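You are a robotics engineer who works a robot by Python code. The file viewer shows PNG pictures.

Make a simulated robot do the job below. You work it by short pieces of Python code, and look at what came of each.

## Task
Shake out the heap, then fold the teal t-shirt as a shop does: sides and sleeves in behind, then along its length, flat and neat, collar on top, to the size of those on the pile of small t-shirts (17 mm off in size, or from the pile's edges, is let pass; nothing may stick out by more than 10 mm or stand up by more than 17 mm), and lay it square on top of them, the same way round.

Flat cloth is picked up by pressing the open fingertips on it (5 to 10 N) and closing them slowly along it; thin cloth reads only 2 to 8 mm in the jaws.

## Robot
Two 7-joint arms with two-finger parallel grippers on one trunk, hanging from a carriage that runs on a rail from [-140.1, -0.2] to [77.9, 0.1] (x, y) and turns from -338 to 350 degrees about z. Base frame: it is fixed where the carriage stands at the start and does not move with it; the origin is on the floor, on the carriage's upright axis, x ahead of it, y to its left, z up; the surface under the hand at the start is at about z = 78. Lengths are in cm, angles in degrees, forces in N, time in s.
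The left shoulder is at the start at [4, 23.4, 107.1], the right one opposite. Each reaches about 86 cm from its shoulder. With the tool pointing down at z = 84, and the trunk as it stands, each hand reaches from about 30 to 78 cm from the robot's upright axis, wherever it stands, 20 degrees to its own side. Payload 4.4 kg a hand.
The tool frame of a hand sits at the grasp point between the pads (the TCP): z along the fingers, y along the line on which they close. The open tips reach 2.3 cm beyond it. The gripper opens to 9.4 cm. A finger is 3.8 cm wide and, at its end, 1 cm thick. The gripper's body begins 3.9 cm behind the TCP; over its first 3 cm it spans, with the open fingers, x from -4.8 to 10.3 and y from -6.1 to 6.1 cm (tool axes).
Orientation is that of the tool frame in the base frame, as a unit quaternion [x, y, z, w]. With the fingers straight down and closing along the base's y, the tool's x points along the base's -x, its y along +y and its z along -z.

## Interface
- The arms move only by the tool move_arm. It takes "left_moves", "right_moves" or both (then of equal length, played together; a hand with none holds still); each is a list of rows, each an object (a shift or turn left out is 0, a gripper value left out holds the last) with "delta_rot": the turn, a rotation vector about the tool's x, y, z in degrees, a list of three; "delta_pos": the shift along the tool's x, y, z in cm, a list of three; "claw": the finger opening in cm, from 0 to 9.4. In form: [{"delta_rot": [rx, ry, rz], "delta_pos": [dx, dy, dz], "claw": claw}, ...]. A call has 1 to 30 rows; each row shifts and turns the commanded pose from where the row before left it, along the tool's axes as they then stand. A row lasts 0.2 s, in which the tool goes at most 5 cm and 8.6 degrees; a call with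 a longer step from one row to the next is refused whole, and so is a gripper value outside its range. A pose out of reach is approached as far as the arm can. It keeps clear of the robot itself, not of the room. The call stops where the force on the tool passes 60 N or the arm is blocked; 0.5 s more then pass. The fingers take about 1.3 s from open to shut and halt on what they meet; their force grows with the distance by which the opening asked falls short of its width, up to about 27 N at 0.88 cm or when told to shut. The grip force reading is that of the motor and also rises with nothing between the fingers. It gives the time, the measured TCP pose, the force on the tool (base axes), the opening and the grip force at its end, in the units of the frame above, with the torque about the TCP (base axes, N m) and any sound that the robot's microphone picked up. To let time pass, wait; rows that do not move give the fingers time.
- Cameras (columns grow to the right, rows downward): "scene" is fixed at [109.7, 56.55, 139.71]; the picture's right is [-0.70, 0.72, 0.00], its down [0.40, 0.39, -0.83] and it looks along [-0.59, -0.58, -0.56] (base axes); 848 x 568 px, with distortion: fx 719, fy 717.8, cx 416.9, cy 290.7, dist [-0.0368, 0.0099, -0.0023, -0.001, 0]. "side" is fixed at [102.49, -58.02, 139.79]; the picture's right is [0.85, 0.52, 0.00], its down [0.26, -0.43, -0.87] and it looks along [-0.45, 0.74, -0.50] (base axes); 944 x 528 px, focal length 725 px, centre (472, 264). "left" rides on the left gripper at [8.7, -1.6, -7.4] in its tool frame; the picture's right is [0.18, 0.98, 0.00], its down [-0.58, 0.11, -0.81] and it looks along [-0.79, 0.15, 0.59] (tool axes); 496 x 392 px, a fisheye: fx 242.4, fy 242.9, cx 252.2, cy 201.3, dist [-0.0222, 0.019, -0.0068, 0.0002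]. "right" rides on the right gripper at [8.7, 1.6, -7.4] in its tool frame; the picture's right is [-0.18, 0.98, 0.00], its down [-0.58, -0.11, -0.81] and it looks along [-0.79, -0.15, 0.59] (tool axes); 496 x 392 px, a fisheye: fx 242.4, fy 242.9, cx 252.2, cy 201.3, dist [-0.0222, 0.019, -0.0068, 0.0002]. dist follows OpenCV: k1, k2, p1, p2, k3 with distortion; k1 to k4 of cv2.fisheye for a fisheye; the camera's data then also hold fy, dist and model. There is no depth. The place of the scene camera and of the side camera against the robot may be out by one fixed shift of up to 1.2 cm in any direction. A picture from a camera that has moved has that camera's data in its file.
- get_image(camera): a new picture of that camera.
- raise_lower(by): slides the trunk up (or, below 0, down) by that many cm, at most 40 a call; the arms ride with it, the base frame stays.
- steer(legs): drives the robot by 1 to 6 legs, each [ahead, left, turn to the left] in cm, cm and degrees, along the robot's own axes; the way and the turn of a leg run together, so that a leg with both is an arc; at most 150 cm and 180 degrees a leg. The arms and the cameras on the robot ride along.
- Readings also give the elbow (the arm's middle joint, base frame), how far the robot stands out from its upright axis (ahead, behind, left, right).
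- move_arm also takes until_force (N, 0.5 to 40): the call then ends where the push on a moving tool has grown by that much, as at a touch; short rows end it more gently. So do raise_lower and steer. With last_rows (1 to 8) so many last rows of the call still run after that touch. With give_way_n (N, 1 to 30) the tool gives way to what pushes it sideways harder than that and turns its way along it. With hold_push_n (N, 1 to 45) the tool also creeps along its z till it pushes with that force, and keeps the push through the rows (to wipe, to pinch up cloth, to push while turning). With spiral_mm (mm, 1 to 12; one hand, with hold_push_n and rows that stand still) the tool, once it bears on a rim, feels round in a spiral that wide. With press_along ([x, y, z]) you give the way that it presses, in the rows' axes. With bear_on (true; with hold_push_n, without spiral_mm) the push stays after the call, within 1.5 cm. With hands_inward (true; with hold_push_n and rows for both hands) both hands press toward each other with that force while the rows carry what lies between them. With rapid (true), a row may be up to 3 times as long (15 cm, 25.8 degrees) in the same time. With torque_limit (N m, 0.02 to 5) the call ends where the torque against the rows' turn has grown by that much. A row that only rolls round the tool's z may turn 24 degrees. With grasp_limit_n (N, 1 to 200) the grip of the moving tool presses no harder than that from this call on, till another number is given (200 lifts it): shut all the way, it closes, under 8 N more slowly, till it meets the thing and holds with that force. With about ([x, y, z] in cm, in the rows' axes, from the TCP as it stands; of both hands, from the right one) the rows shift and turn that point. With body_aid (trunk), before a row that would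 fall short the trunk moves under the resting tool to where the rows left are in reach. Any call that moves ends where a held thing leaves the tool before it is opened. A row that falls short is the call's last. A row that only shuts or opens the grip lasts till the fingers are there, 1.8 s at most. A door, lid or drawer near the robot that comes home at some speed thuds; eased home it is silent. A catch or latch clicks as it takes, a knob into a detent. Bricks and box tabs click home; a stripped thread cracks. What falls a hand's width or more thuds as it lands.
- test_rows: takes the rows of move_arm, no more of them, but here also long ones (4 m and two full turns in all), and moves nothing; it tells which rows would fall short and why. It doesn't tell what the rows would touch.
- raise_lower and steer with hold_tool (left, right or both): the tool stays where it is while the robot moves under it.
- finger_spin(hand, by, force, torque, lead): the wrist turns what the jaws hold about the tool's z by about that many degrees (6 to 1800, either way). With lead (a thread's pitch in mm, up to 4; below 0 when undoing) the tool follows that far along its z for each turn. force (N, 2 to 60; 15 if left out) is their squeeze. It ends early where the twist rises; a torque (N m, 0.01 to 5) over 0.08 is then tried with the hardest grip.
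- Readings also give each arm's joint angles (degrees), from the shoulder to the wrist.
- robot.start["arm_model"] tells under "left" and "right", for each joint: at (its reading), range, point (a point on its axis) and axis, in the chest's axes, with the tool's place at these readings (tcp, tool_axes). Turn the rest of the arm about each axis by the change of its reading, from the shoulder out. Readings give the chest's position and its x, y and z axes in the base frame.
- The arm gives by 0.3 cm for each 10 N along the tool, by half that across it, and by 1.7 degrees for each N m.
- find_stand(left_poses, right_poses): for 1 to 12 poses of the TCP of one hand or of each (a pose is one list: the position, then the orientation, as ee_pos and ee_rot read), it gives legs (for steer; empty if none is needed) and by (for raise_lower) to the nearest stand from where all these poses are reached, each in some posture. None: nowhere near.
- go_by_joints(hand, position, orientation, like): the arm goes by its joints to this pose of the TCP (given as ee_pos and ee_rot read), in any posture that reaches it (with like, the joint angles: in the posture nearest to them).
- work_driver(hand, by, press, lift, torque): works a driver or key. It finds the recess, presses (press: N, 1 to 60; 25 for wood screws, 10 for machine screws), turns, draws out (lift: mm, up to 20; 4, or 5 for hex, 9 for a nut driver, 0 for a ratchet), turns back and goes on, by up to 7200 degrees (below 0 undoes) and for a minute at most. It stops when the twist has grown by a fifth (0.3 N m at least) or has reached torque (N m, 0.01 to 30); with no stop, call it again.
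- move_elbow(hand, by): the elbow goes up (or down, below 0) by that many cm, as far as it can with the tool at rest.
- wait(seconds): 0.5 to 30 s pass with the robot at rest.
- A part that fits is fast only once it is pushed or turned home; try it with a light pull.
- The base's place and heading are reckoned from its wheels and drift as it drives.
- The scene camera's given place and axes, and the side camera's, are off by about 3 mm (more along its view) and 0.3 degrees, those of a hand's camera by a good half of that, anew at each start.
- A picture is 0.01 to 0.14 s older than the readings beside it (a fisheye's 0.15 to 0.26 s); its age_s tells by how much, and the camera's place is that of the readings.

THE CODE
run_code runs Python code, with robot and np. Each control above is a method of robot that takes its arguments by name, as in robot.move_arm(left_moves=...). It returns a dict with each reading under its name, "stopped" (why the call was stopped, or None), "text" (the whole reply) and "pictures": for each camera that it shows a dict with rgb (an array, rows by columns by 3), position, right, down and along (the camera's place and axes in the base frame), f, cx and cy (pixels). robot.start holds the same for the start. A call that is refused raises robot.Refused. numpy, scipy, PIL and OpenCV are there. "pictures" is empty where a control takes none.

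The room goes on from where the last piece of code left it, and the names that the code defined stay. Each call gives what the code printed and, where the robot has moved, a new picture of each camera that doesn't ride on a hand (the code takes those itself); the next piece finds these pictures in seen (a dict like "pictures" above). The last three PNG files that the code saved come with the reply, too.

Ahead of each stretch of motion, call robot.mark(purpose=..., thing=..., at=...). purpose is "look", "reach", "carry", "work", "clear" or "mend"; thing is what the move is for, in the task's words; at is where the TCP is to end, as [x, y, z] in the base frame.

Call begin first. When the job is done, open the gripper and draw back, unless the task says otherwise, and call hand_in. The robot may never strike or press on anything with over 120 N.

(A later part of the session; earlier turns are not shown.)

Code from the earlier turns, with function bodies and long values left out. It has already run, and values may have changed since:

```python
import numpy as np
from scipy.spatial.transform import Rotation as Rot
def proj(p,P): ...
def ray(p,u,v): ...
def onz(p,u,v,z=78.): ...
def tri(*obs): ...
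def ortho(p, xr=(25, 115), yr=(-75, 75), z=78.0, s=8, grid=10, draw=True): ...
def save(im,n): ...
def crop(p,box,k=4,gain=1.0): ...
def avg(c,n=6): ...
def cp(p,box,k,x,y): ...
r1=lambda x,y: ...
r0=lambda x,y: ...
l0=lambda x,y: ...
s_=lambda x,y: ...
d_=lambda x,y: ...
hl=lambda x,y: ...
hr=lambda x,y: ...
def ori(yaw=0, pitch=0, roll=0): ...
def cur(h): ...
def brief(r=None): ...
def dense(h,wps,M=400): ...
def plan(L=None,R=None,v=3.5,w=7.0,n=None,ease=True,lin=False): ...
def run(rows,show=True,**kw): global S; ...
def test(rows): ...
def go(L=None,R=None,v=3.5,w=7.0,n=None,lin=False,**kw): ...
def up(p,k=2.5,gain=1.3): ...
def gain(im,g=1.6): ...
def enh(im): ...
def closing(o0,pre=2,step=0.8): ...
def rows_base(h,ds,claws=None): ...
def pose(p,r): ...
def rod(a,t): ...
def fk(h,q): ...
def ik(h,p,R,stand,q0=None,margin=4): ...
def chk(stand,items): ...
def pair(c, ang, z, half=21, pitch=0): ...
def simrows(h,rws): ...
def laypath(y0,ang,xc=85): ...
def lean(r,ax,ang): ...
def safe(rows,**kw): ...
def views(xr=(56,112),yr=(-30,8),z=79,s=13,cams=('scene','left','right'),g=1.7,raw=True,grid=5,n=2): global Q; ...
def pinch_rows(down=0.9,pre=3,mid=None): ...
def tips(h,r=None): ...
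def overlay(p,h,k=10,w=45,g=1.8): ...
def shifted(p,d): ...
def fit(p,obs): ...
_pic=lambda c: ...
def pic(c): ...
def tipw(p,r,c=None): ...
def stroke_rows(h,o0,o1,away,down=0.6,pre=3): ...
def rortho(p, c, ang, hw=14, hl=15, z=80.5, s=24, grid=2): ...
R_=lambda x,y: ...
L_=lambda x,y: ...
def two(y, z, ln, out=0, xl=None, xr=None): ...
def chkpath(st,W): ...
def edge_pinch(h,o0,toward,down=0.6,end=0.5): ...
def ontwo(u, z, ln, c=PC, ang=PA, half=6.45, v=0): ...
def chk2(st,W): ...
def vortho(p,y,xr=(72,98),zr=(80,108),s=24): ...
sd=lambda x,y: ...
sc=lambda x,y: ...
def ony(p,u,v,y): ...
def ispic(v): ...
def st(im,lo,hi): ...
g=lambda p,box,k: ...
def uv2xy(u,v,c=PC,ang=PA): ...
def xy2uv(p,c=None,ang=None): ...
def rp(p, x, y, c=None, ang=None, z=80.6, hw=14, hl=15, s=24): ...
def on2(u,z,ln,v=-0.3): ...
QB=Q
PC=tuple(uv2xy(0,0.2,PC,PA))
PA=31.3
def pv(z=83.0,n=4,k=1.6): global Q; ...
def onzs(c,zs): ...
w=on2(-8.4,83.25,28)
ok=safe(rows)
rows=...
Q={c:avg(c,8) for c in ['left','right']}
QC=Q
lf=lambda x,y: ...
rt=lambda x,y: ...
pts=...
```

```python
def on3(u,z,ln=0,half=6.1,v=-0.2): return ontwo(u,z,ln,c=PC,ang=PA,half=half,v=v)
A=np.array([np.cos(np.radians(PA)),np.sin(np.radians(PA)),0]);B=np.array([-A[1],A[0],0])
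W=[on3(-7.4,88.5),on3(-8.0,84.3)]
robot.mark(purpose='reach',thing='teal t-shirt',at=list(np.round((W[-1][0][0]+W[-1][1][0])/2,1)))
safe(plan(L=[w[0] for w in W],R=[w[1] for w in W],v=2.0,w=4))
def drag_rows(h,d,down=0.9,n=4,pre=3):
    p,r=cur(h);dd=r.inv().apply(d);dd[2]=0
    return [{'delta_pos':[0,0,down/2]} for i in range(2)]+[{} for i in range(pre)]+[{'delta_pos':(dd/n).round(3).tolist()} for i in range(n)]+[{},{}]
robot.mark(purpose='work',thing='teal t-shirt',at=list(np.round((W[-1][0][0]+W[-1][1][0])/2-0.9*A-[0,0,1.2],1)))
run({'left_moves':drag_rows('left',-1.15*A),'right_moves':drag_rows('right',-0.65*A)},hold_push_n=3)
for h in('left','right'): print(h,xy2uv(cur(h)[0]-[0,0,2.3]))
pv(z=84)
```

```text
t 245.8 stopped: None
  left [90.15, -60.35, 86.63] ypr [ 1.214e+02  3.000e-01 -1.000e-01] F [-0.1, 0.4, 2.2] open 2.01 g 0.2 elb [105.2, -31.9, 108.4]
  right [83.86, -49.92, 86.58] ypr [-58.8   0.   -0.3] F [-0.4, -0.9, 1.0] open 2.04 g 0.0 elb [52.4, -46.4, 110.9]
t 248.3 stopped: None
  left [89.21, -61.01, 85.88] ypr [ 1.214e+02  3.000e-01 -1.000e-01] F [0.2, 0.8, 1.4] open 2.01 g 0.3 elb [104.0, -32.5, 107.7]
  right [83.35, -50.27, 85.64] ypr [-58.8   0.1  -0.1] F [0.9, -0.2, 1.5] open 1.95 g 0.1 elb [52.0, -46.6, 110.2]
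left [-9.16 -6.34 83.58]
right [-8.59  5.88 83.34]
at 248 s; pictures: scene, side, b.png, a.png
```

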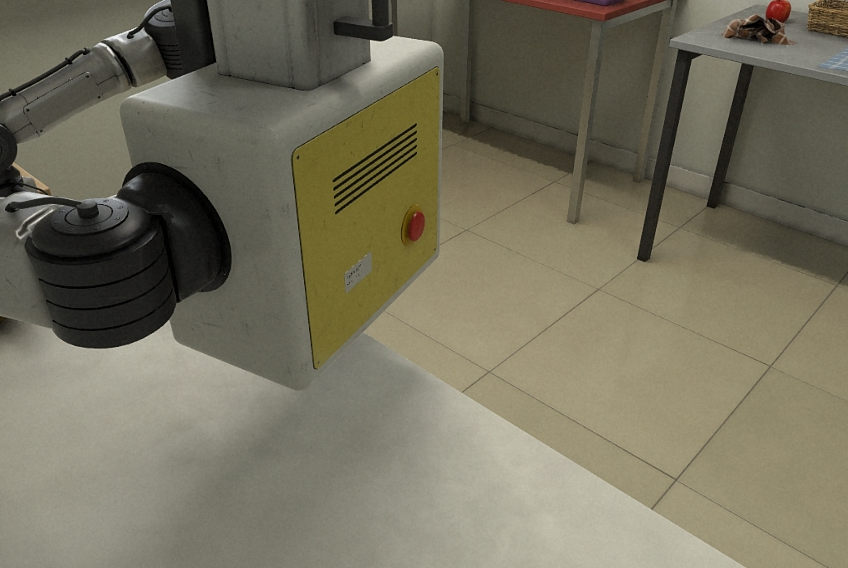

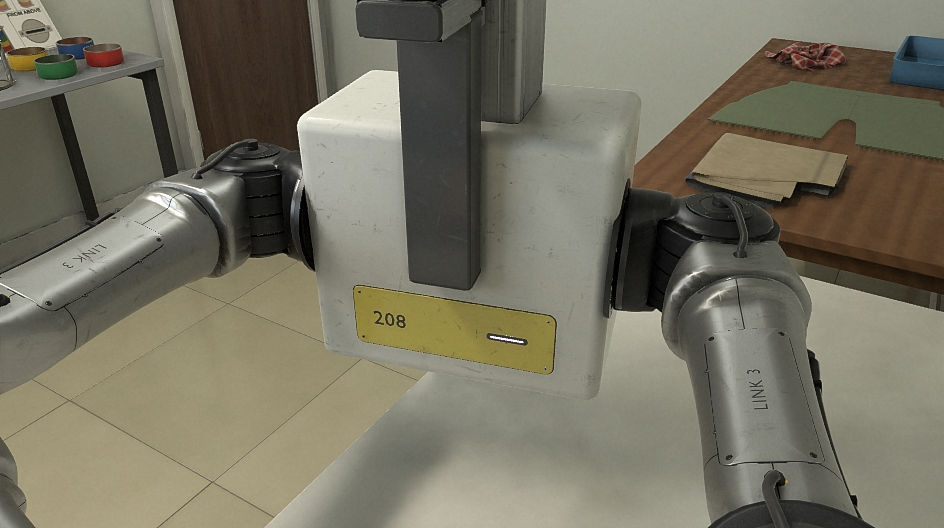

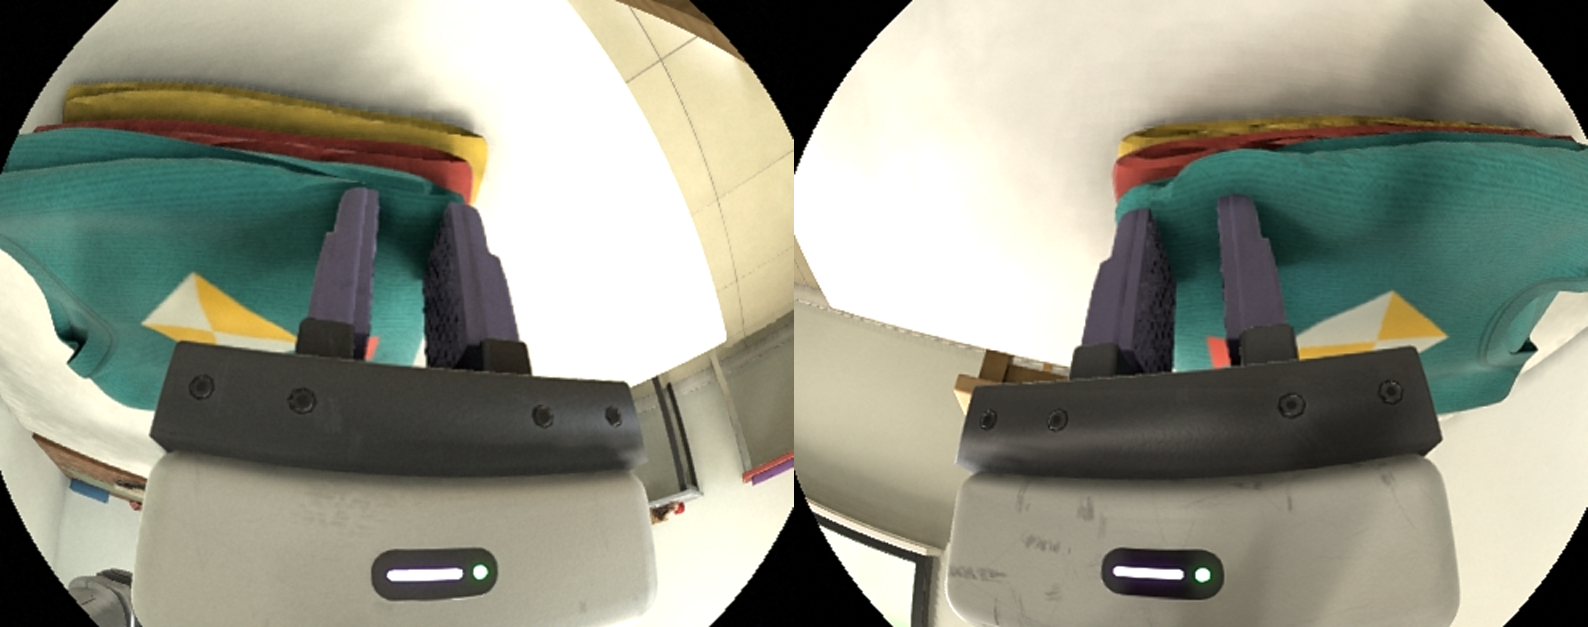

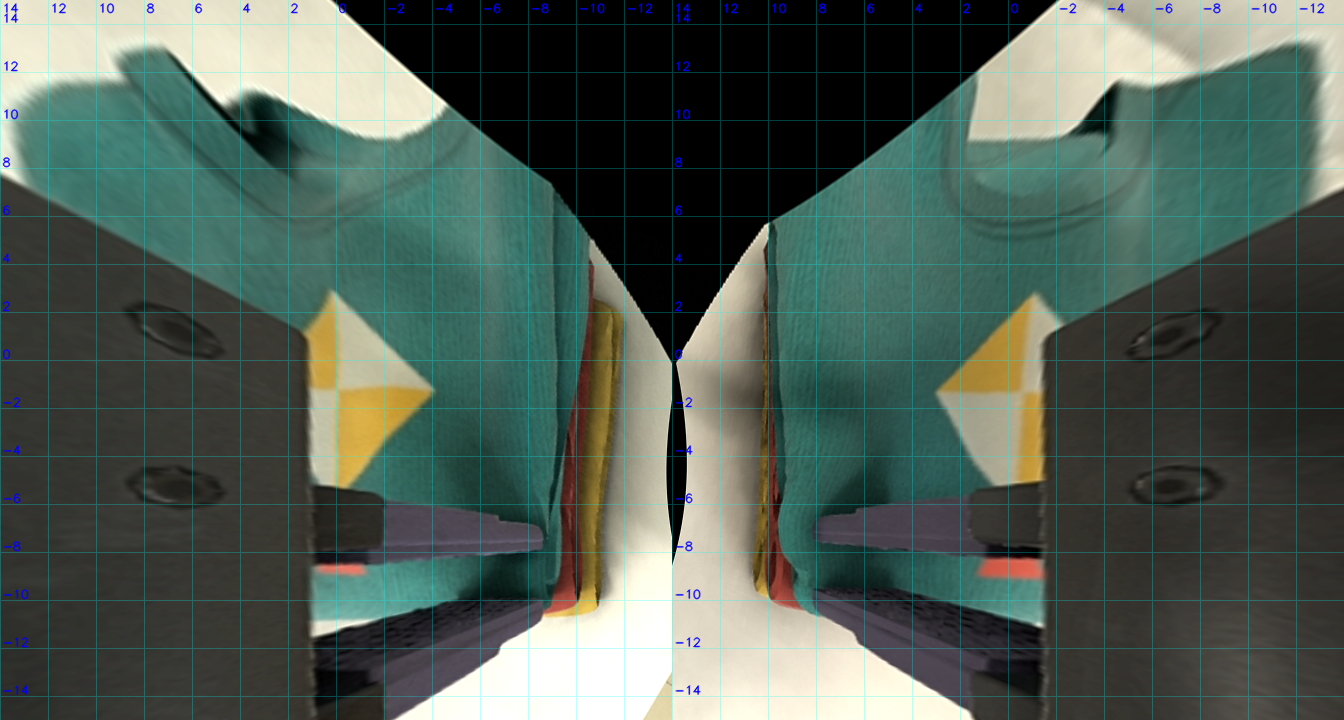

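```python
def side(u,z,vn,vf,ln=0,out=0):
    # tips: right hand at v=vn, left hand at v=vf
    Rz=Rot.from_euler('z',PA-90,degrees=True)
    return (tipw(list(uv2xy(u,vf,PC,PA))+[z],Rz*lean(ori(180,-out),'x',ln)),tipw(list(uv2xy(u,vn,PC,PA))+[z],Rz*lean(ori(0,-out),'x',ln)))
W=[side(-8.7,87,6.1,-6.5),side(-2,91,9.5,-9.5),side(5.0,89.5,12.7,-12.6)]
rows=plan(L=[W[0][0],W[1][0]+(3.5,),W[2][0]],R=[W[0][1],W[1][1]+(3.5,),W[2][1]],v=2.4,w=4)
robot.mark(purpose='reach',thing='teal t-shirt',at=list(np.round(W[-1][1][0],1)))
print(len(rows['left_moves']))
safe(rows)
pv(z=84,n=6)
QD=Q
print([xy2uv(Q[c]['position']) for c in Q])
```

```text
10
t 250.8 stopped: None
  left [104.57, -58.99, 91.76] ypr [ 1.214e+02 -2.000e-01 -1.000e-01] F [-1.4, 0.5, 1.6] open 3.51 g 0.0 elb [112.6, -27.4, 110.7]
  right [91.34, -37.38, 91.74] ypr [-58.8   0.1  -0.1] F [0.3, -1.3, -0.8] open 3.45 g 0.1 elb [59.9, -43.5, 114.1]
[array([  6.72, -21.2 ,  99.25]), array([ 6.65, 21.39, 99.23])]
at 251 s; pictures: scene, side, b.png, a.png
```

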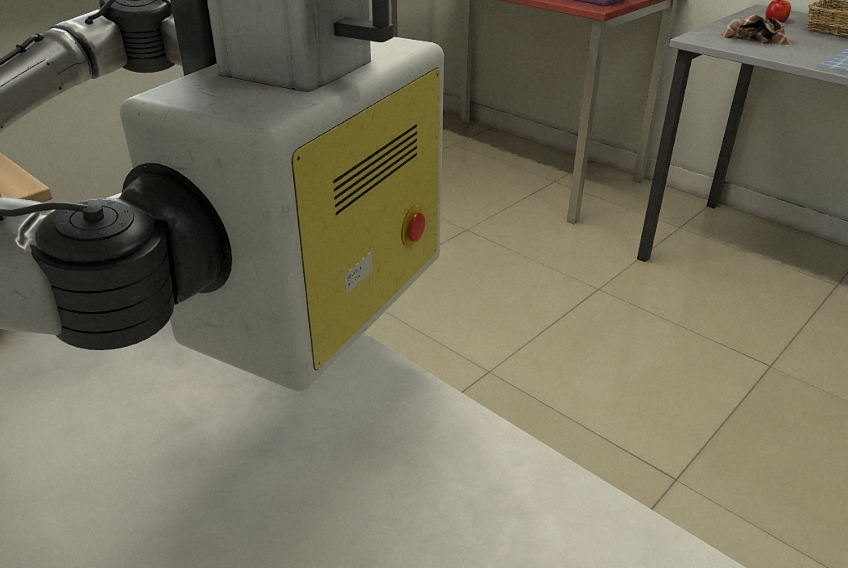

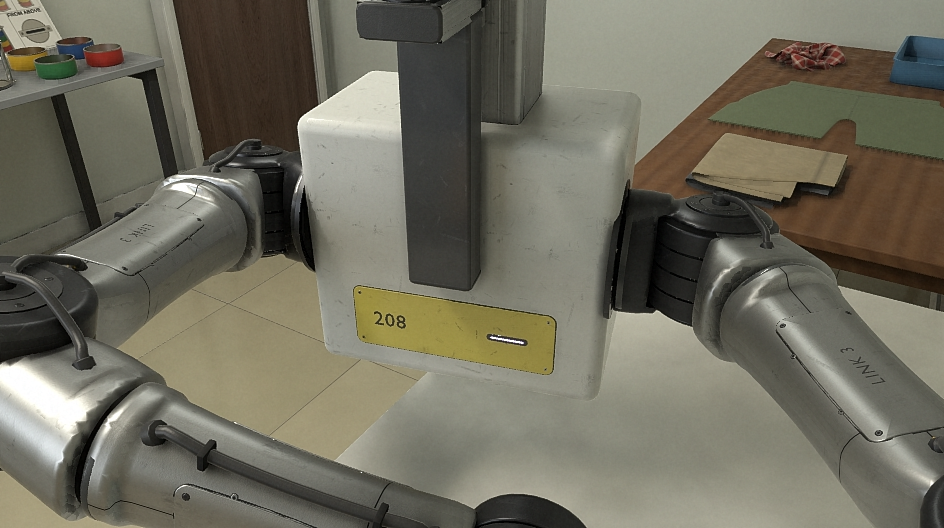

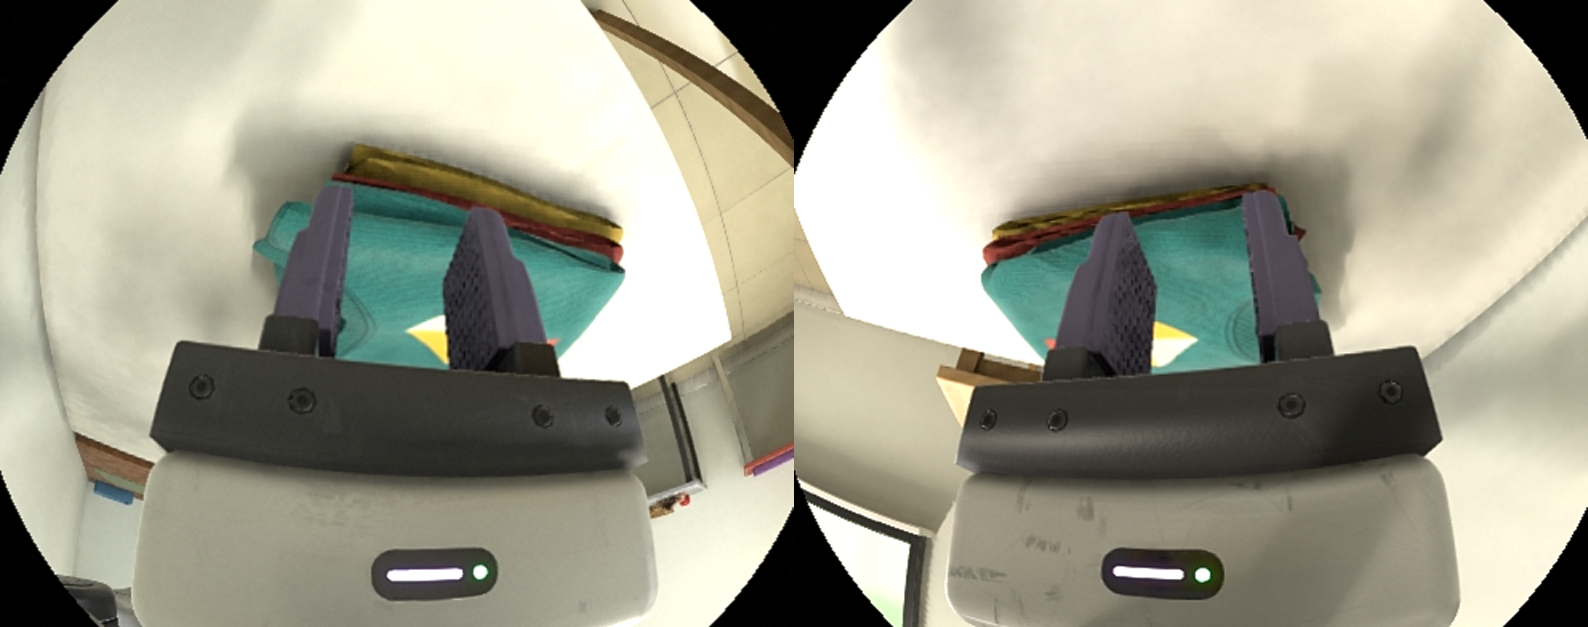

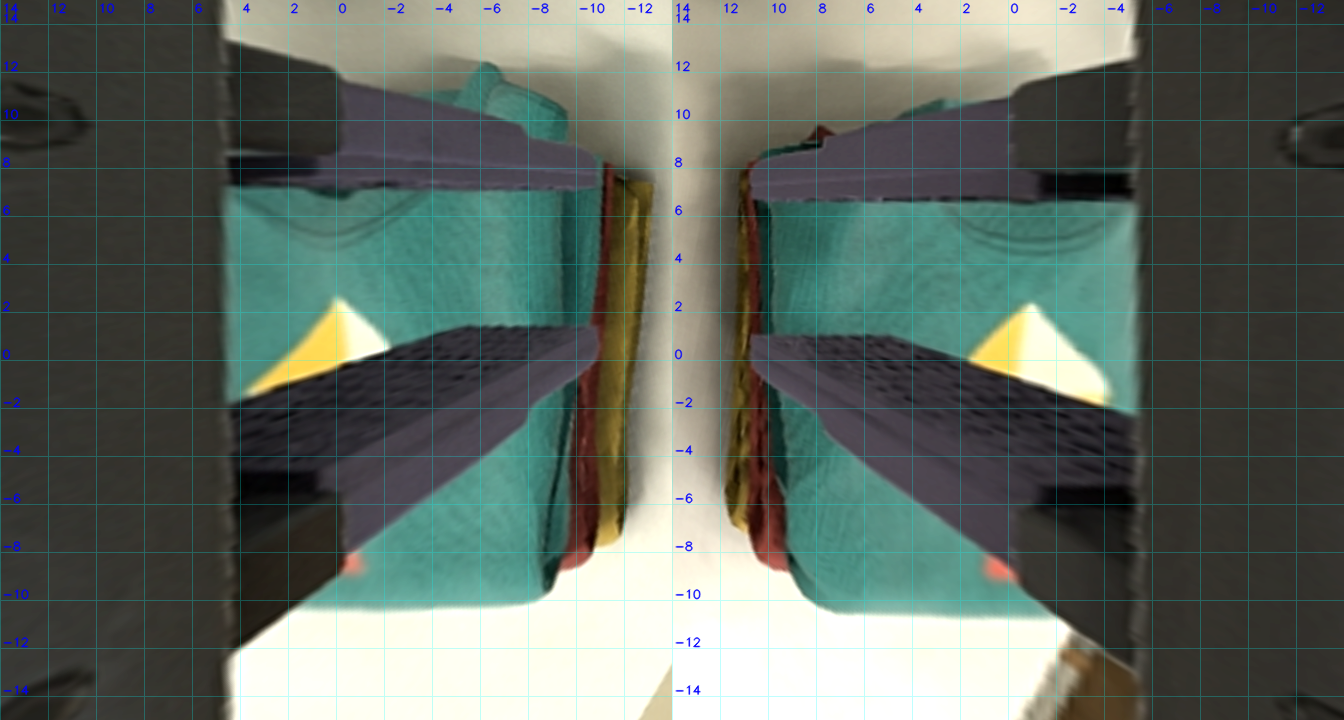

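```python
save(crop(Q['left'],(150,80,400,235),5.6,2.0),'a.png')
save(crop(Q['right'],(105,100,355,240),5.6,2.0),'b.png')
```

```text
at 251 s; pictures: a.png, b.png
```

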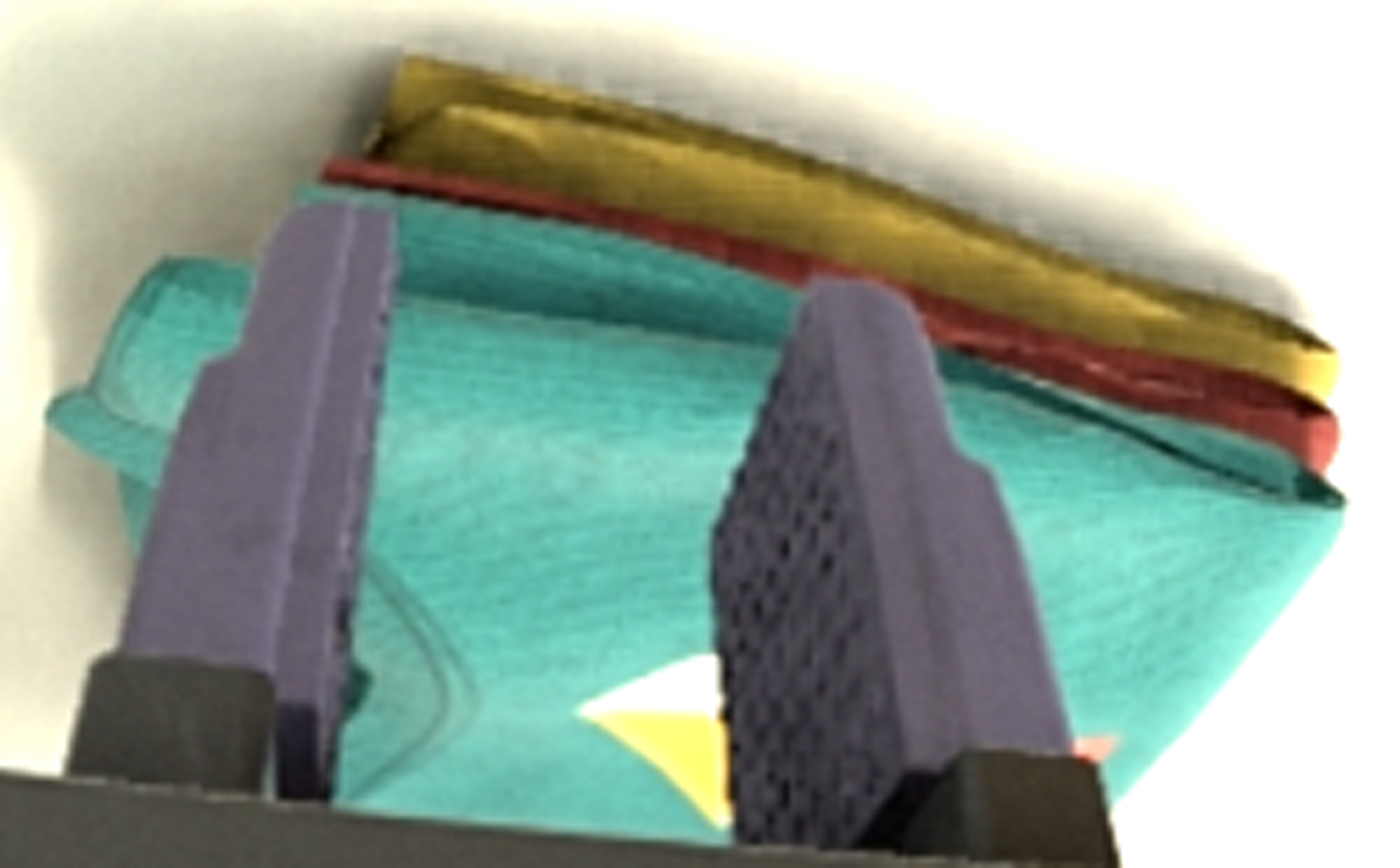

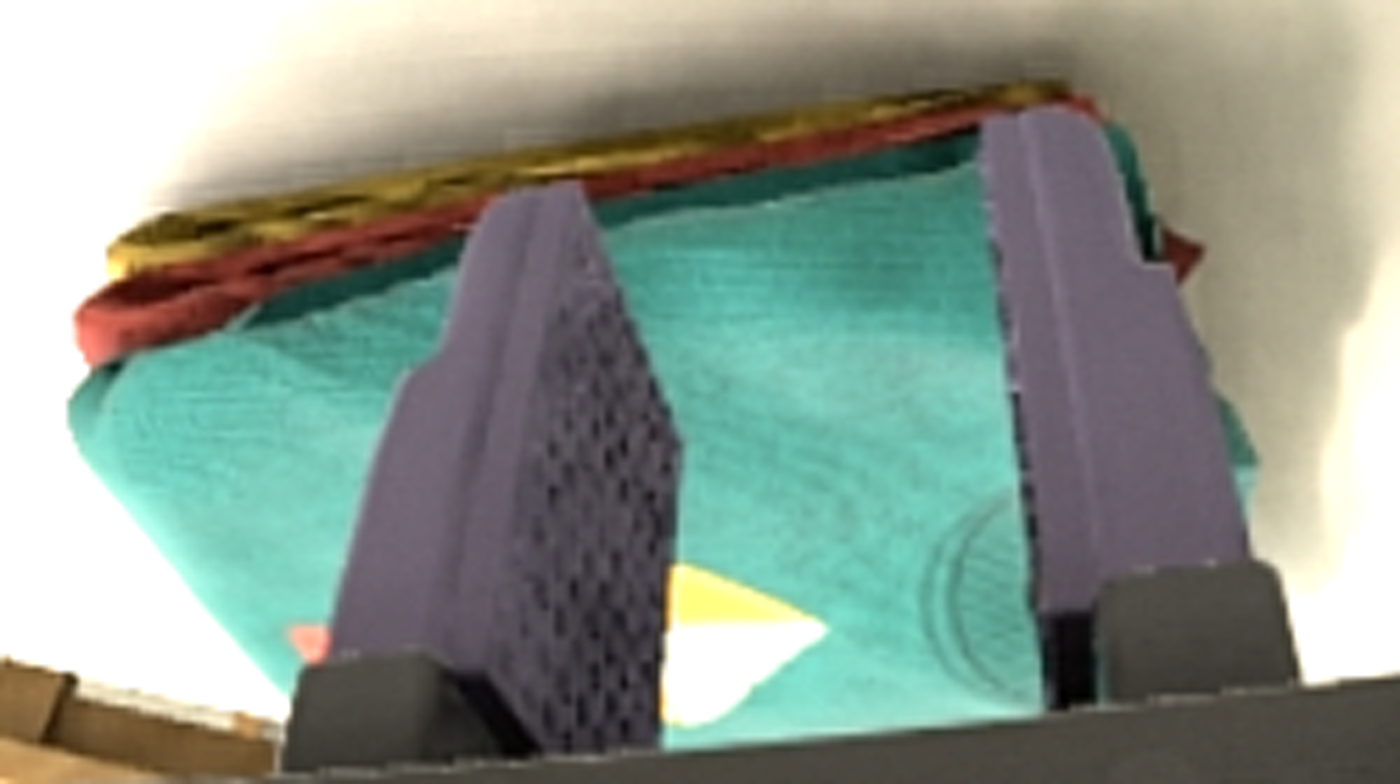

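```python
def sd(un,uf,z,vn,vf): return side(uf,z,vn,vf)[0],side(un,z,vn,vf)[1]
W=[sd(4.6,5.5,82.4,12.5,-12.4)]
robot.mark(purpose='reach',thing='teal t-shirt',at=list(np.round(W[-1][1][0],1)))
safe(plan(L=[W[0][0]],R=[W[0][1]],v=1.6,w=4))
Q={c:avg(c,6) for c in ['left','right']};QE=Q
w=sd(4.6,5.5,82.4,10.65,-10.65)
robot.mark(purpose='work',thing='teal t-shirt',at=list(np.round(w[1][0],1)))
run(plan(L=[w[0]],R=[w[1]],n=4),until_force=8)
for h in('left','right'): print(h,xy2uv(cur(h)[0]-[0,0,2.3]))
Q={c:avg(c,6) for c in ['left','right']};QF=Q
save(np.vstack([np.hstack([up(q['left'],1.6,1.5)[100:440],up(q['right'],1.6,1.5)[100:440]]) for q in (QE,QF)]),'a.png')
```

```text
t 252.5 stopped: None
  left [104.88, -58.6, 84.7] ypr [121.1  -0.    0.3] F [-0.1, 0.3, 2.0] open 3.51 g 0.1 elb [112.8, -27.5, 107.1]
  right [91.19, -37.72, 84.72] ypr [-58.3   0.1  -0.1] F [0.4, -1.2, 0.7] open 3.45 g 0.1 elb [60.4, -43.8, 110.2]
t 253.8 stopped: None
  left [103.96, -57.07, 84.76] ypr [121.2  -0.    0.3] F [0.0, -1.6, 1.4] open 3.51 g 0.1 elb [113.9, -26.6, 107.4]
  right [92.14, -39.32, 84.7] ypr [-58.8  -0.2   0.4] F [-0.8, 0.0, 0.1] open 3.45 g 0.0 elb [60.8, -43.7, 109.6]
left [  5.49 -10.64  82.46]
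right [ 4.61 10.67 82.4 ]
at 254 s; pictures: scene, side, a.png
```

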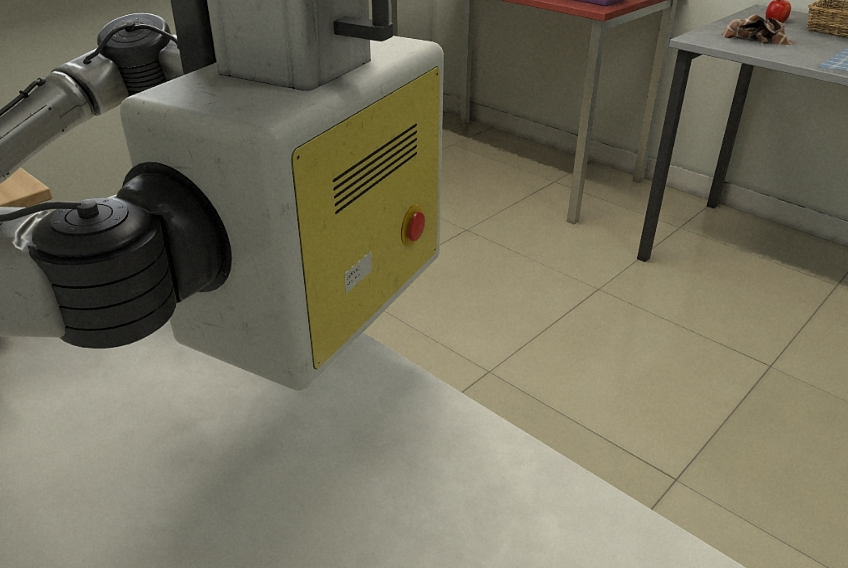

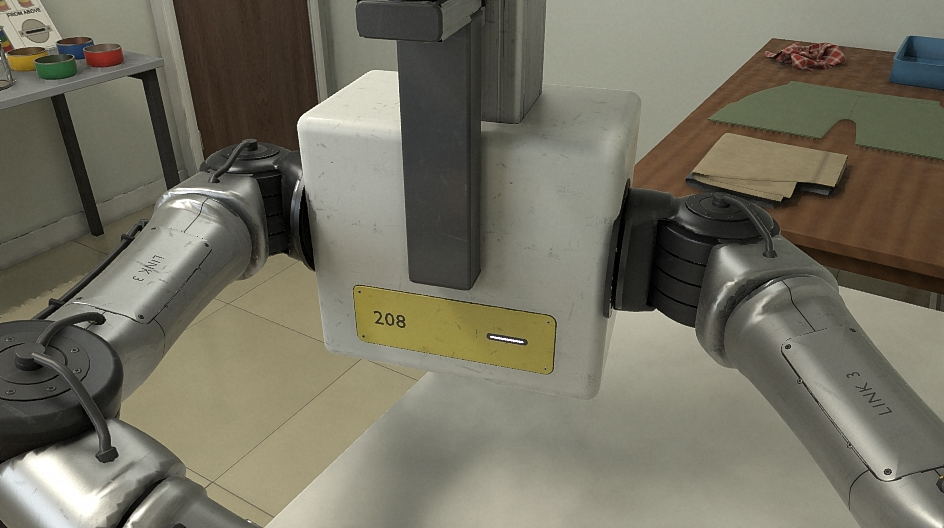

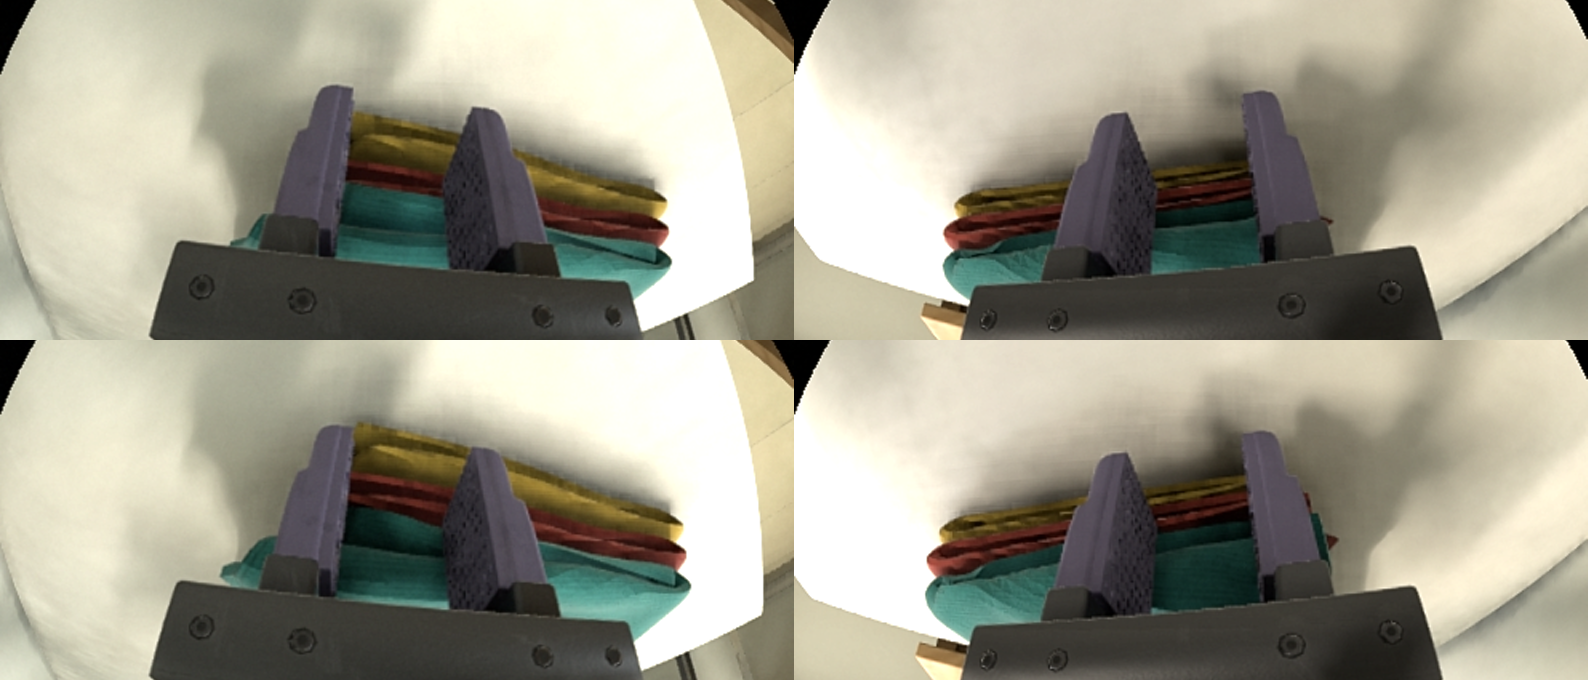

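```python
W=[sd(4.6,5.5,83.0,11.9,-11.9),sd(3.5,4.2,89,11.3,-11.3),side(-5,96,6.3,-6.6)]
rows=plan(L=[W[0][0],W[1][0],W[2][0]+(2.0,)],R=[W[0][1],W[1][1],W[2][1]+(2.0,)],v=2.2,w=4)
robot.mark(purpose='reach',thing='teal t-shirt',at=list(np.round(W[-1][1][0],1)))
print(len(rows['left_moves']))
safe(rows)
Q={c:avg(c,8) for c in ['left','right']};QG=Q
save(crop(Q['left'],(80,5,340,195),5.4,1.9),'a.png')
save(crop(Q['right'],(165,10,425,200),5.4,1.9),'b.png')
save(np.hstack([rortho(Q[c],PC,PA,z=84) for c in ('left','right')]),'c.png')
print([xy2uv(Q[c]['position']) for c in Q])
```

```text
11
t 256.4 stopped: None
  left [92.82, -59.15, 98.26] ypr [ 1.212e+02  1.000e-01 -4.000e-01] F [0.4, -0.2, 0.5] open 2.01 g 0.1 elb [107.5, -30.0, 114.4]
  right [86.23, -48.08, 98.3] ypr [-58.8  -0.    0. ] F [-0.7, -0.6, -0.4] open 1.95 g 0.0 elb [53.8, -45.0, 116.9]
[array([ -3.45, -15.26, 105.7 ]), array([ -3.27,  14.9 , 105.79])]
at 256 s; pictures: scene, side, a.png, b.png, c.png
```

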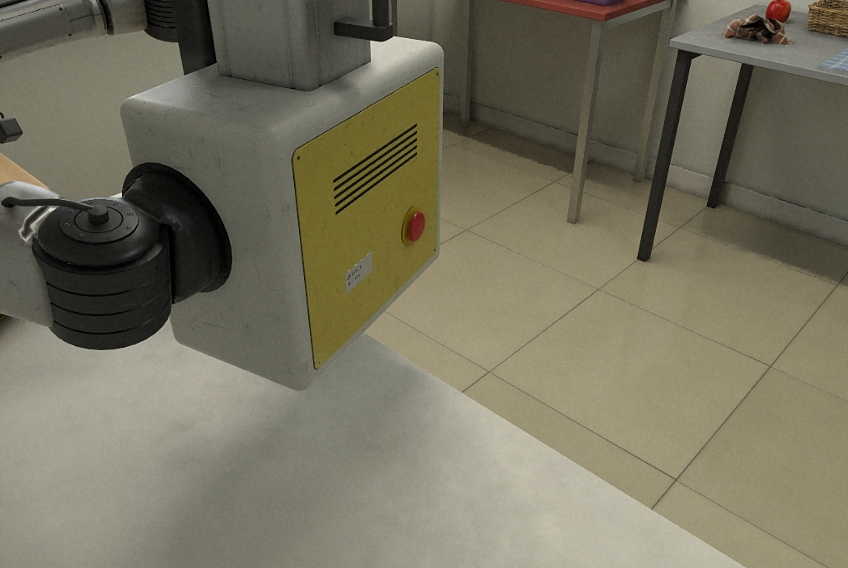

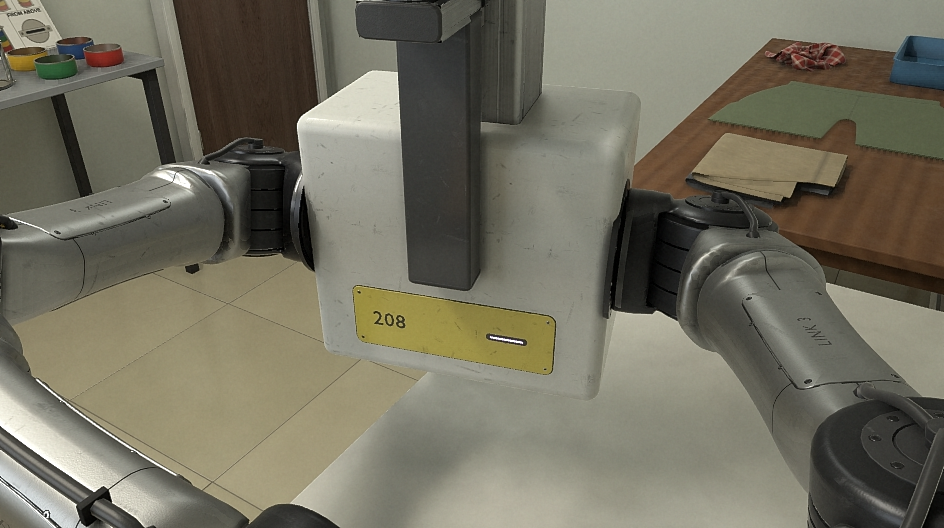

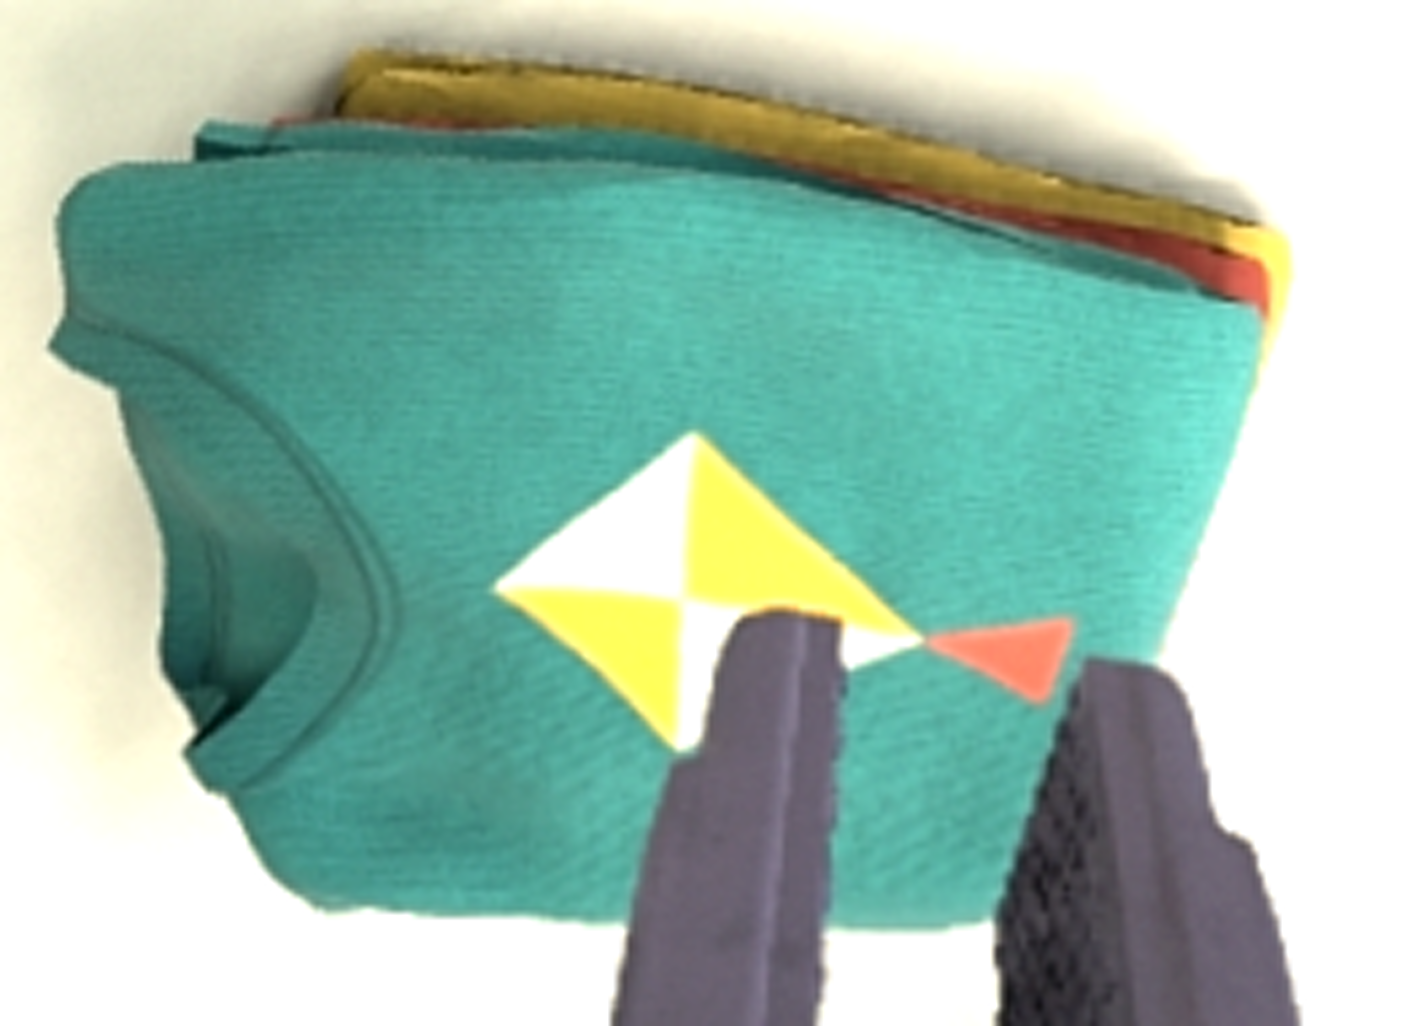

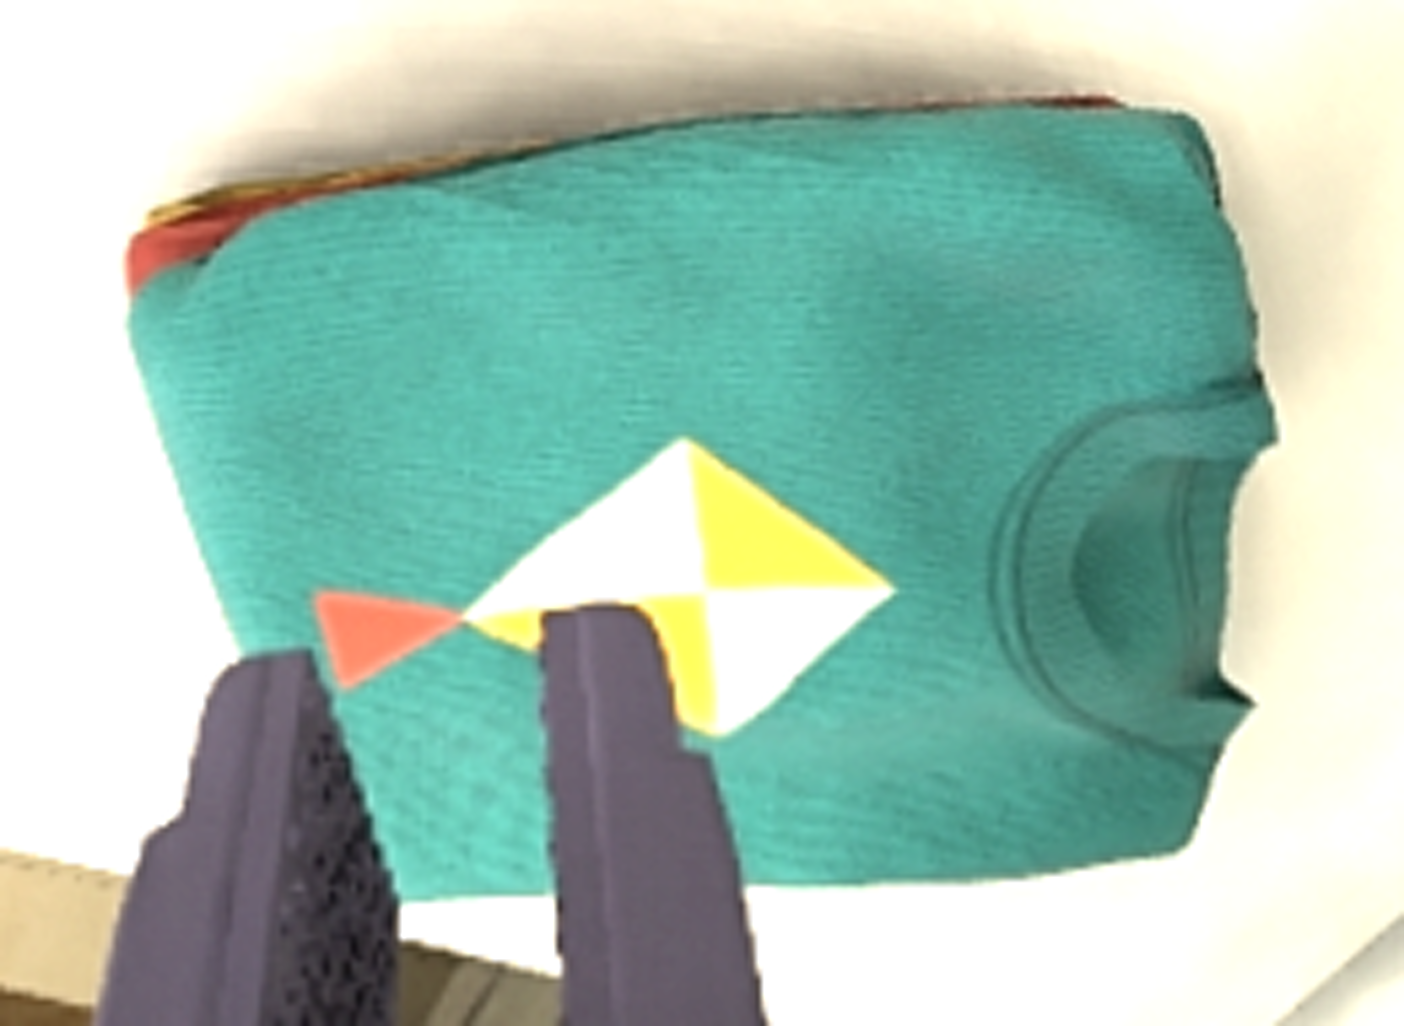

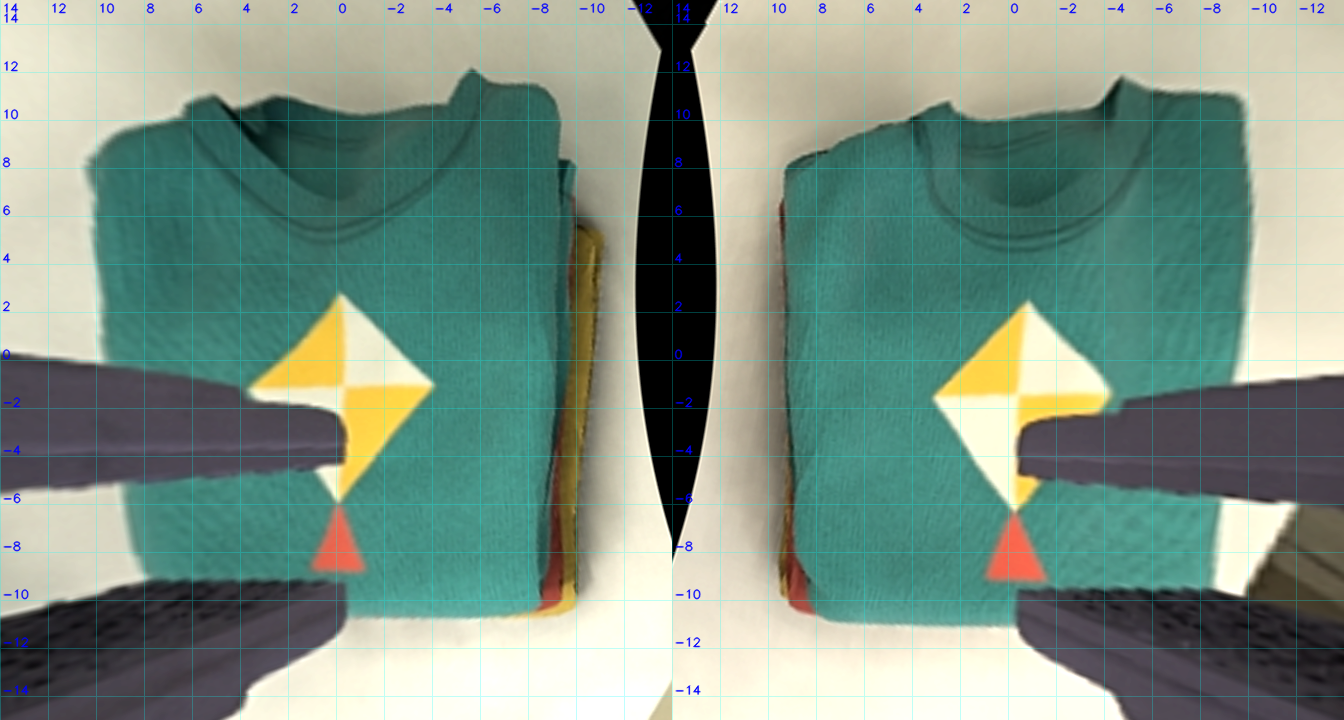

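```python
def tile(p,u,v,z,hw=3,s=40):
    im=rortho(p,uv2xy(u,v,PC,PA),PA,hw=hw,hl=hw,z=z,s=s,grid=1); return gain(im,1.5)
rowsI=[]
for (c,u,v,z) in [('left',8,-10,78.4),('left',9,-9,80.3),('left',-11,-8.5,80.6),('right',-11,8.5,80.6),('right',11,5,81.1)]:
    rowsI.append(np.hstack([tile(q[c],u,v,z) for q in (QB,QC,QD,QF,QG)]))
save(np.vstack(rowsI),'a.png')
```

```text
at 256 s; pictures: a.png
```

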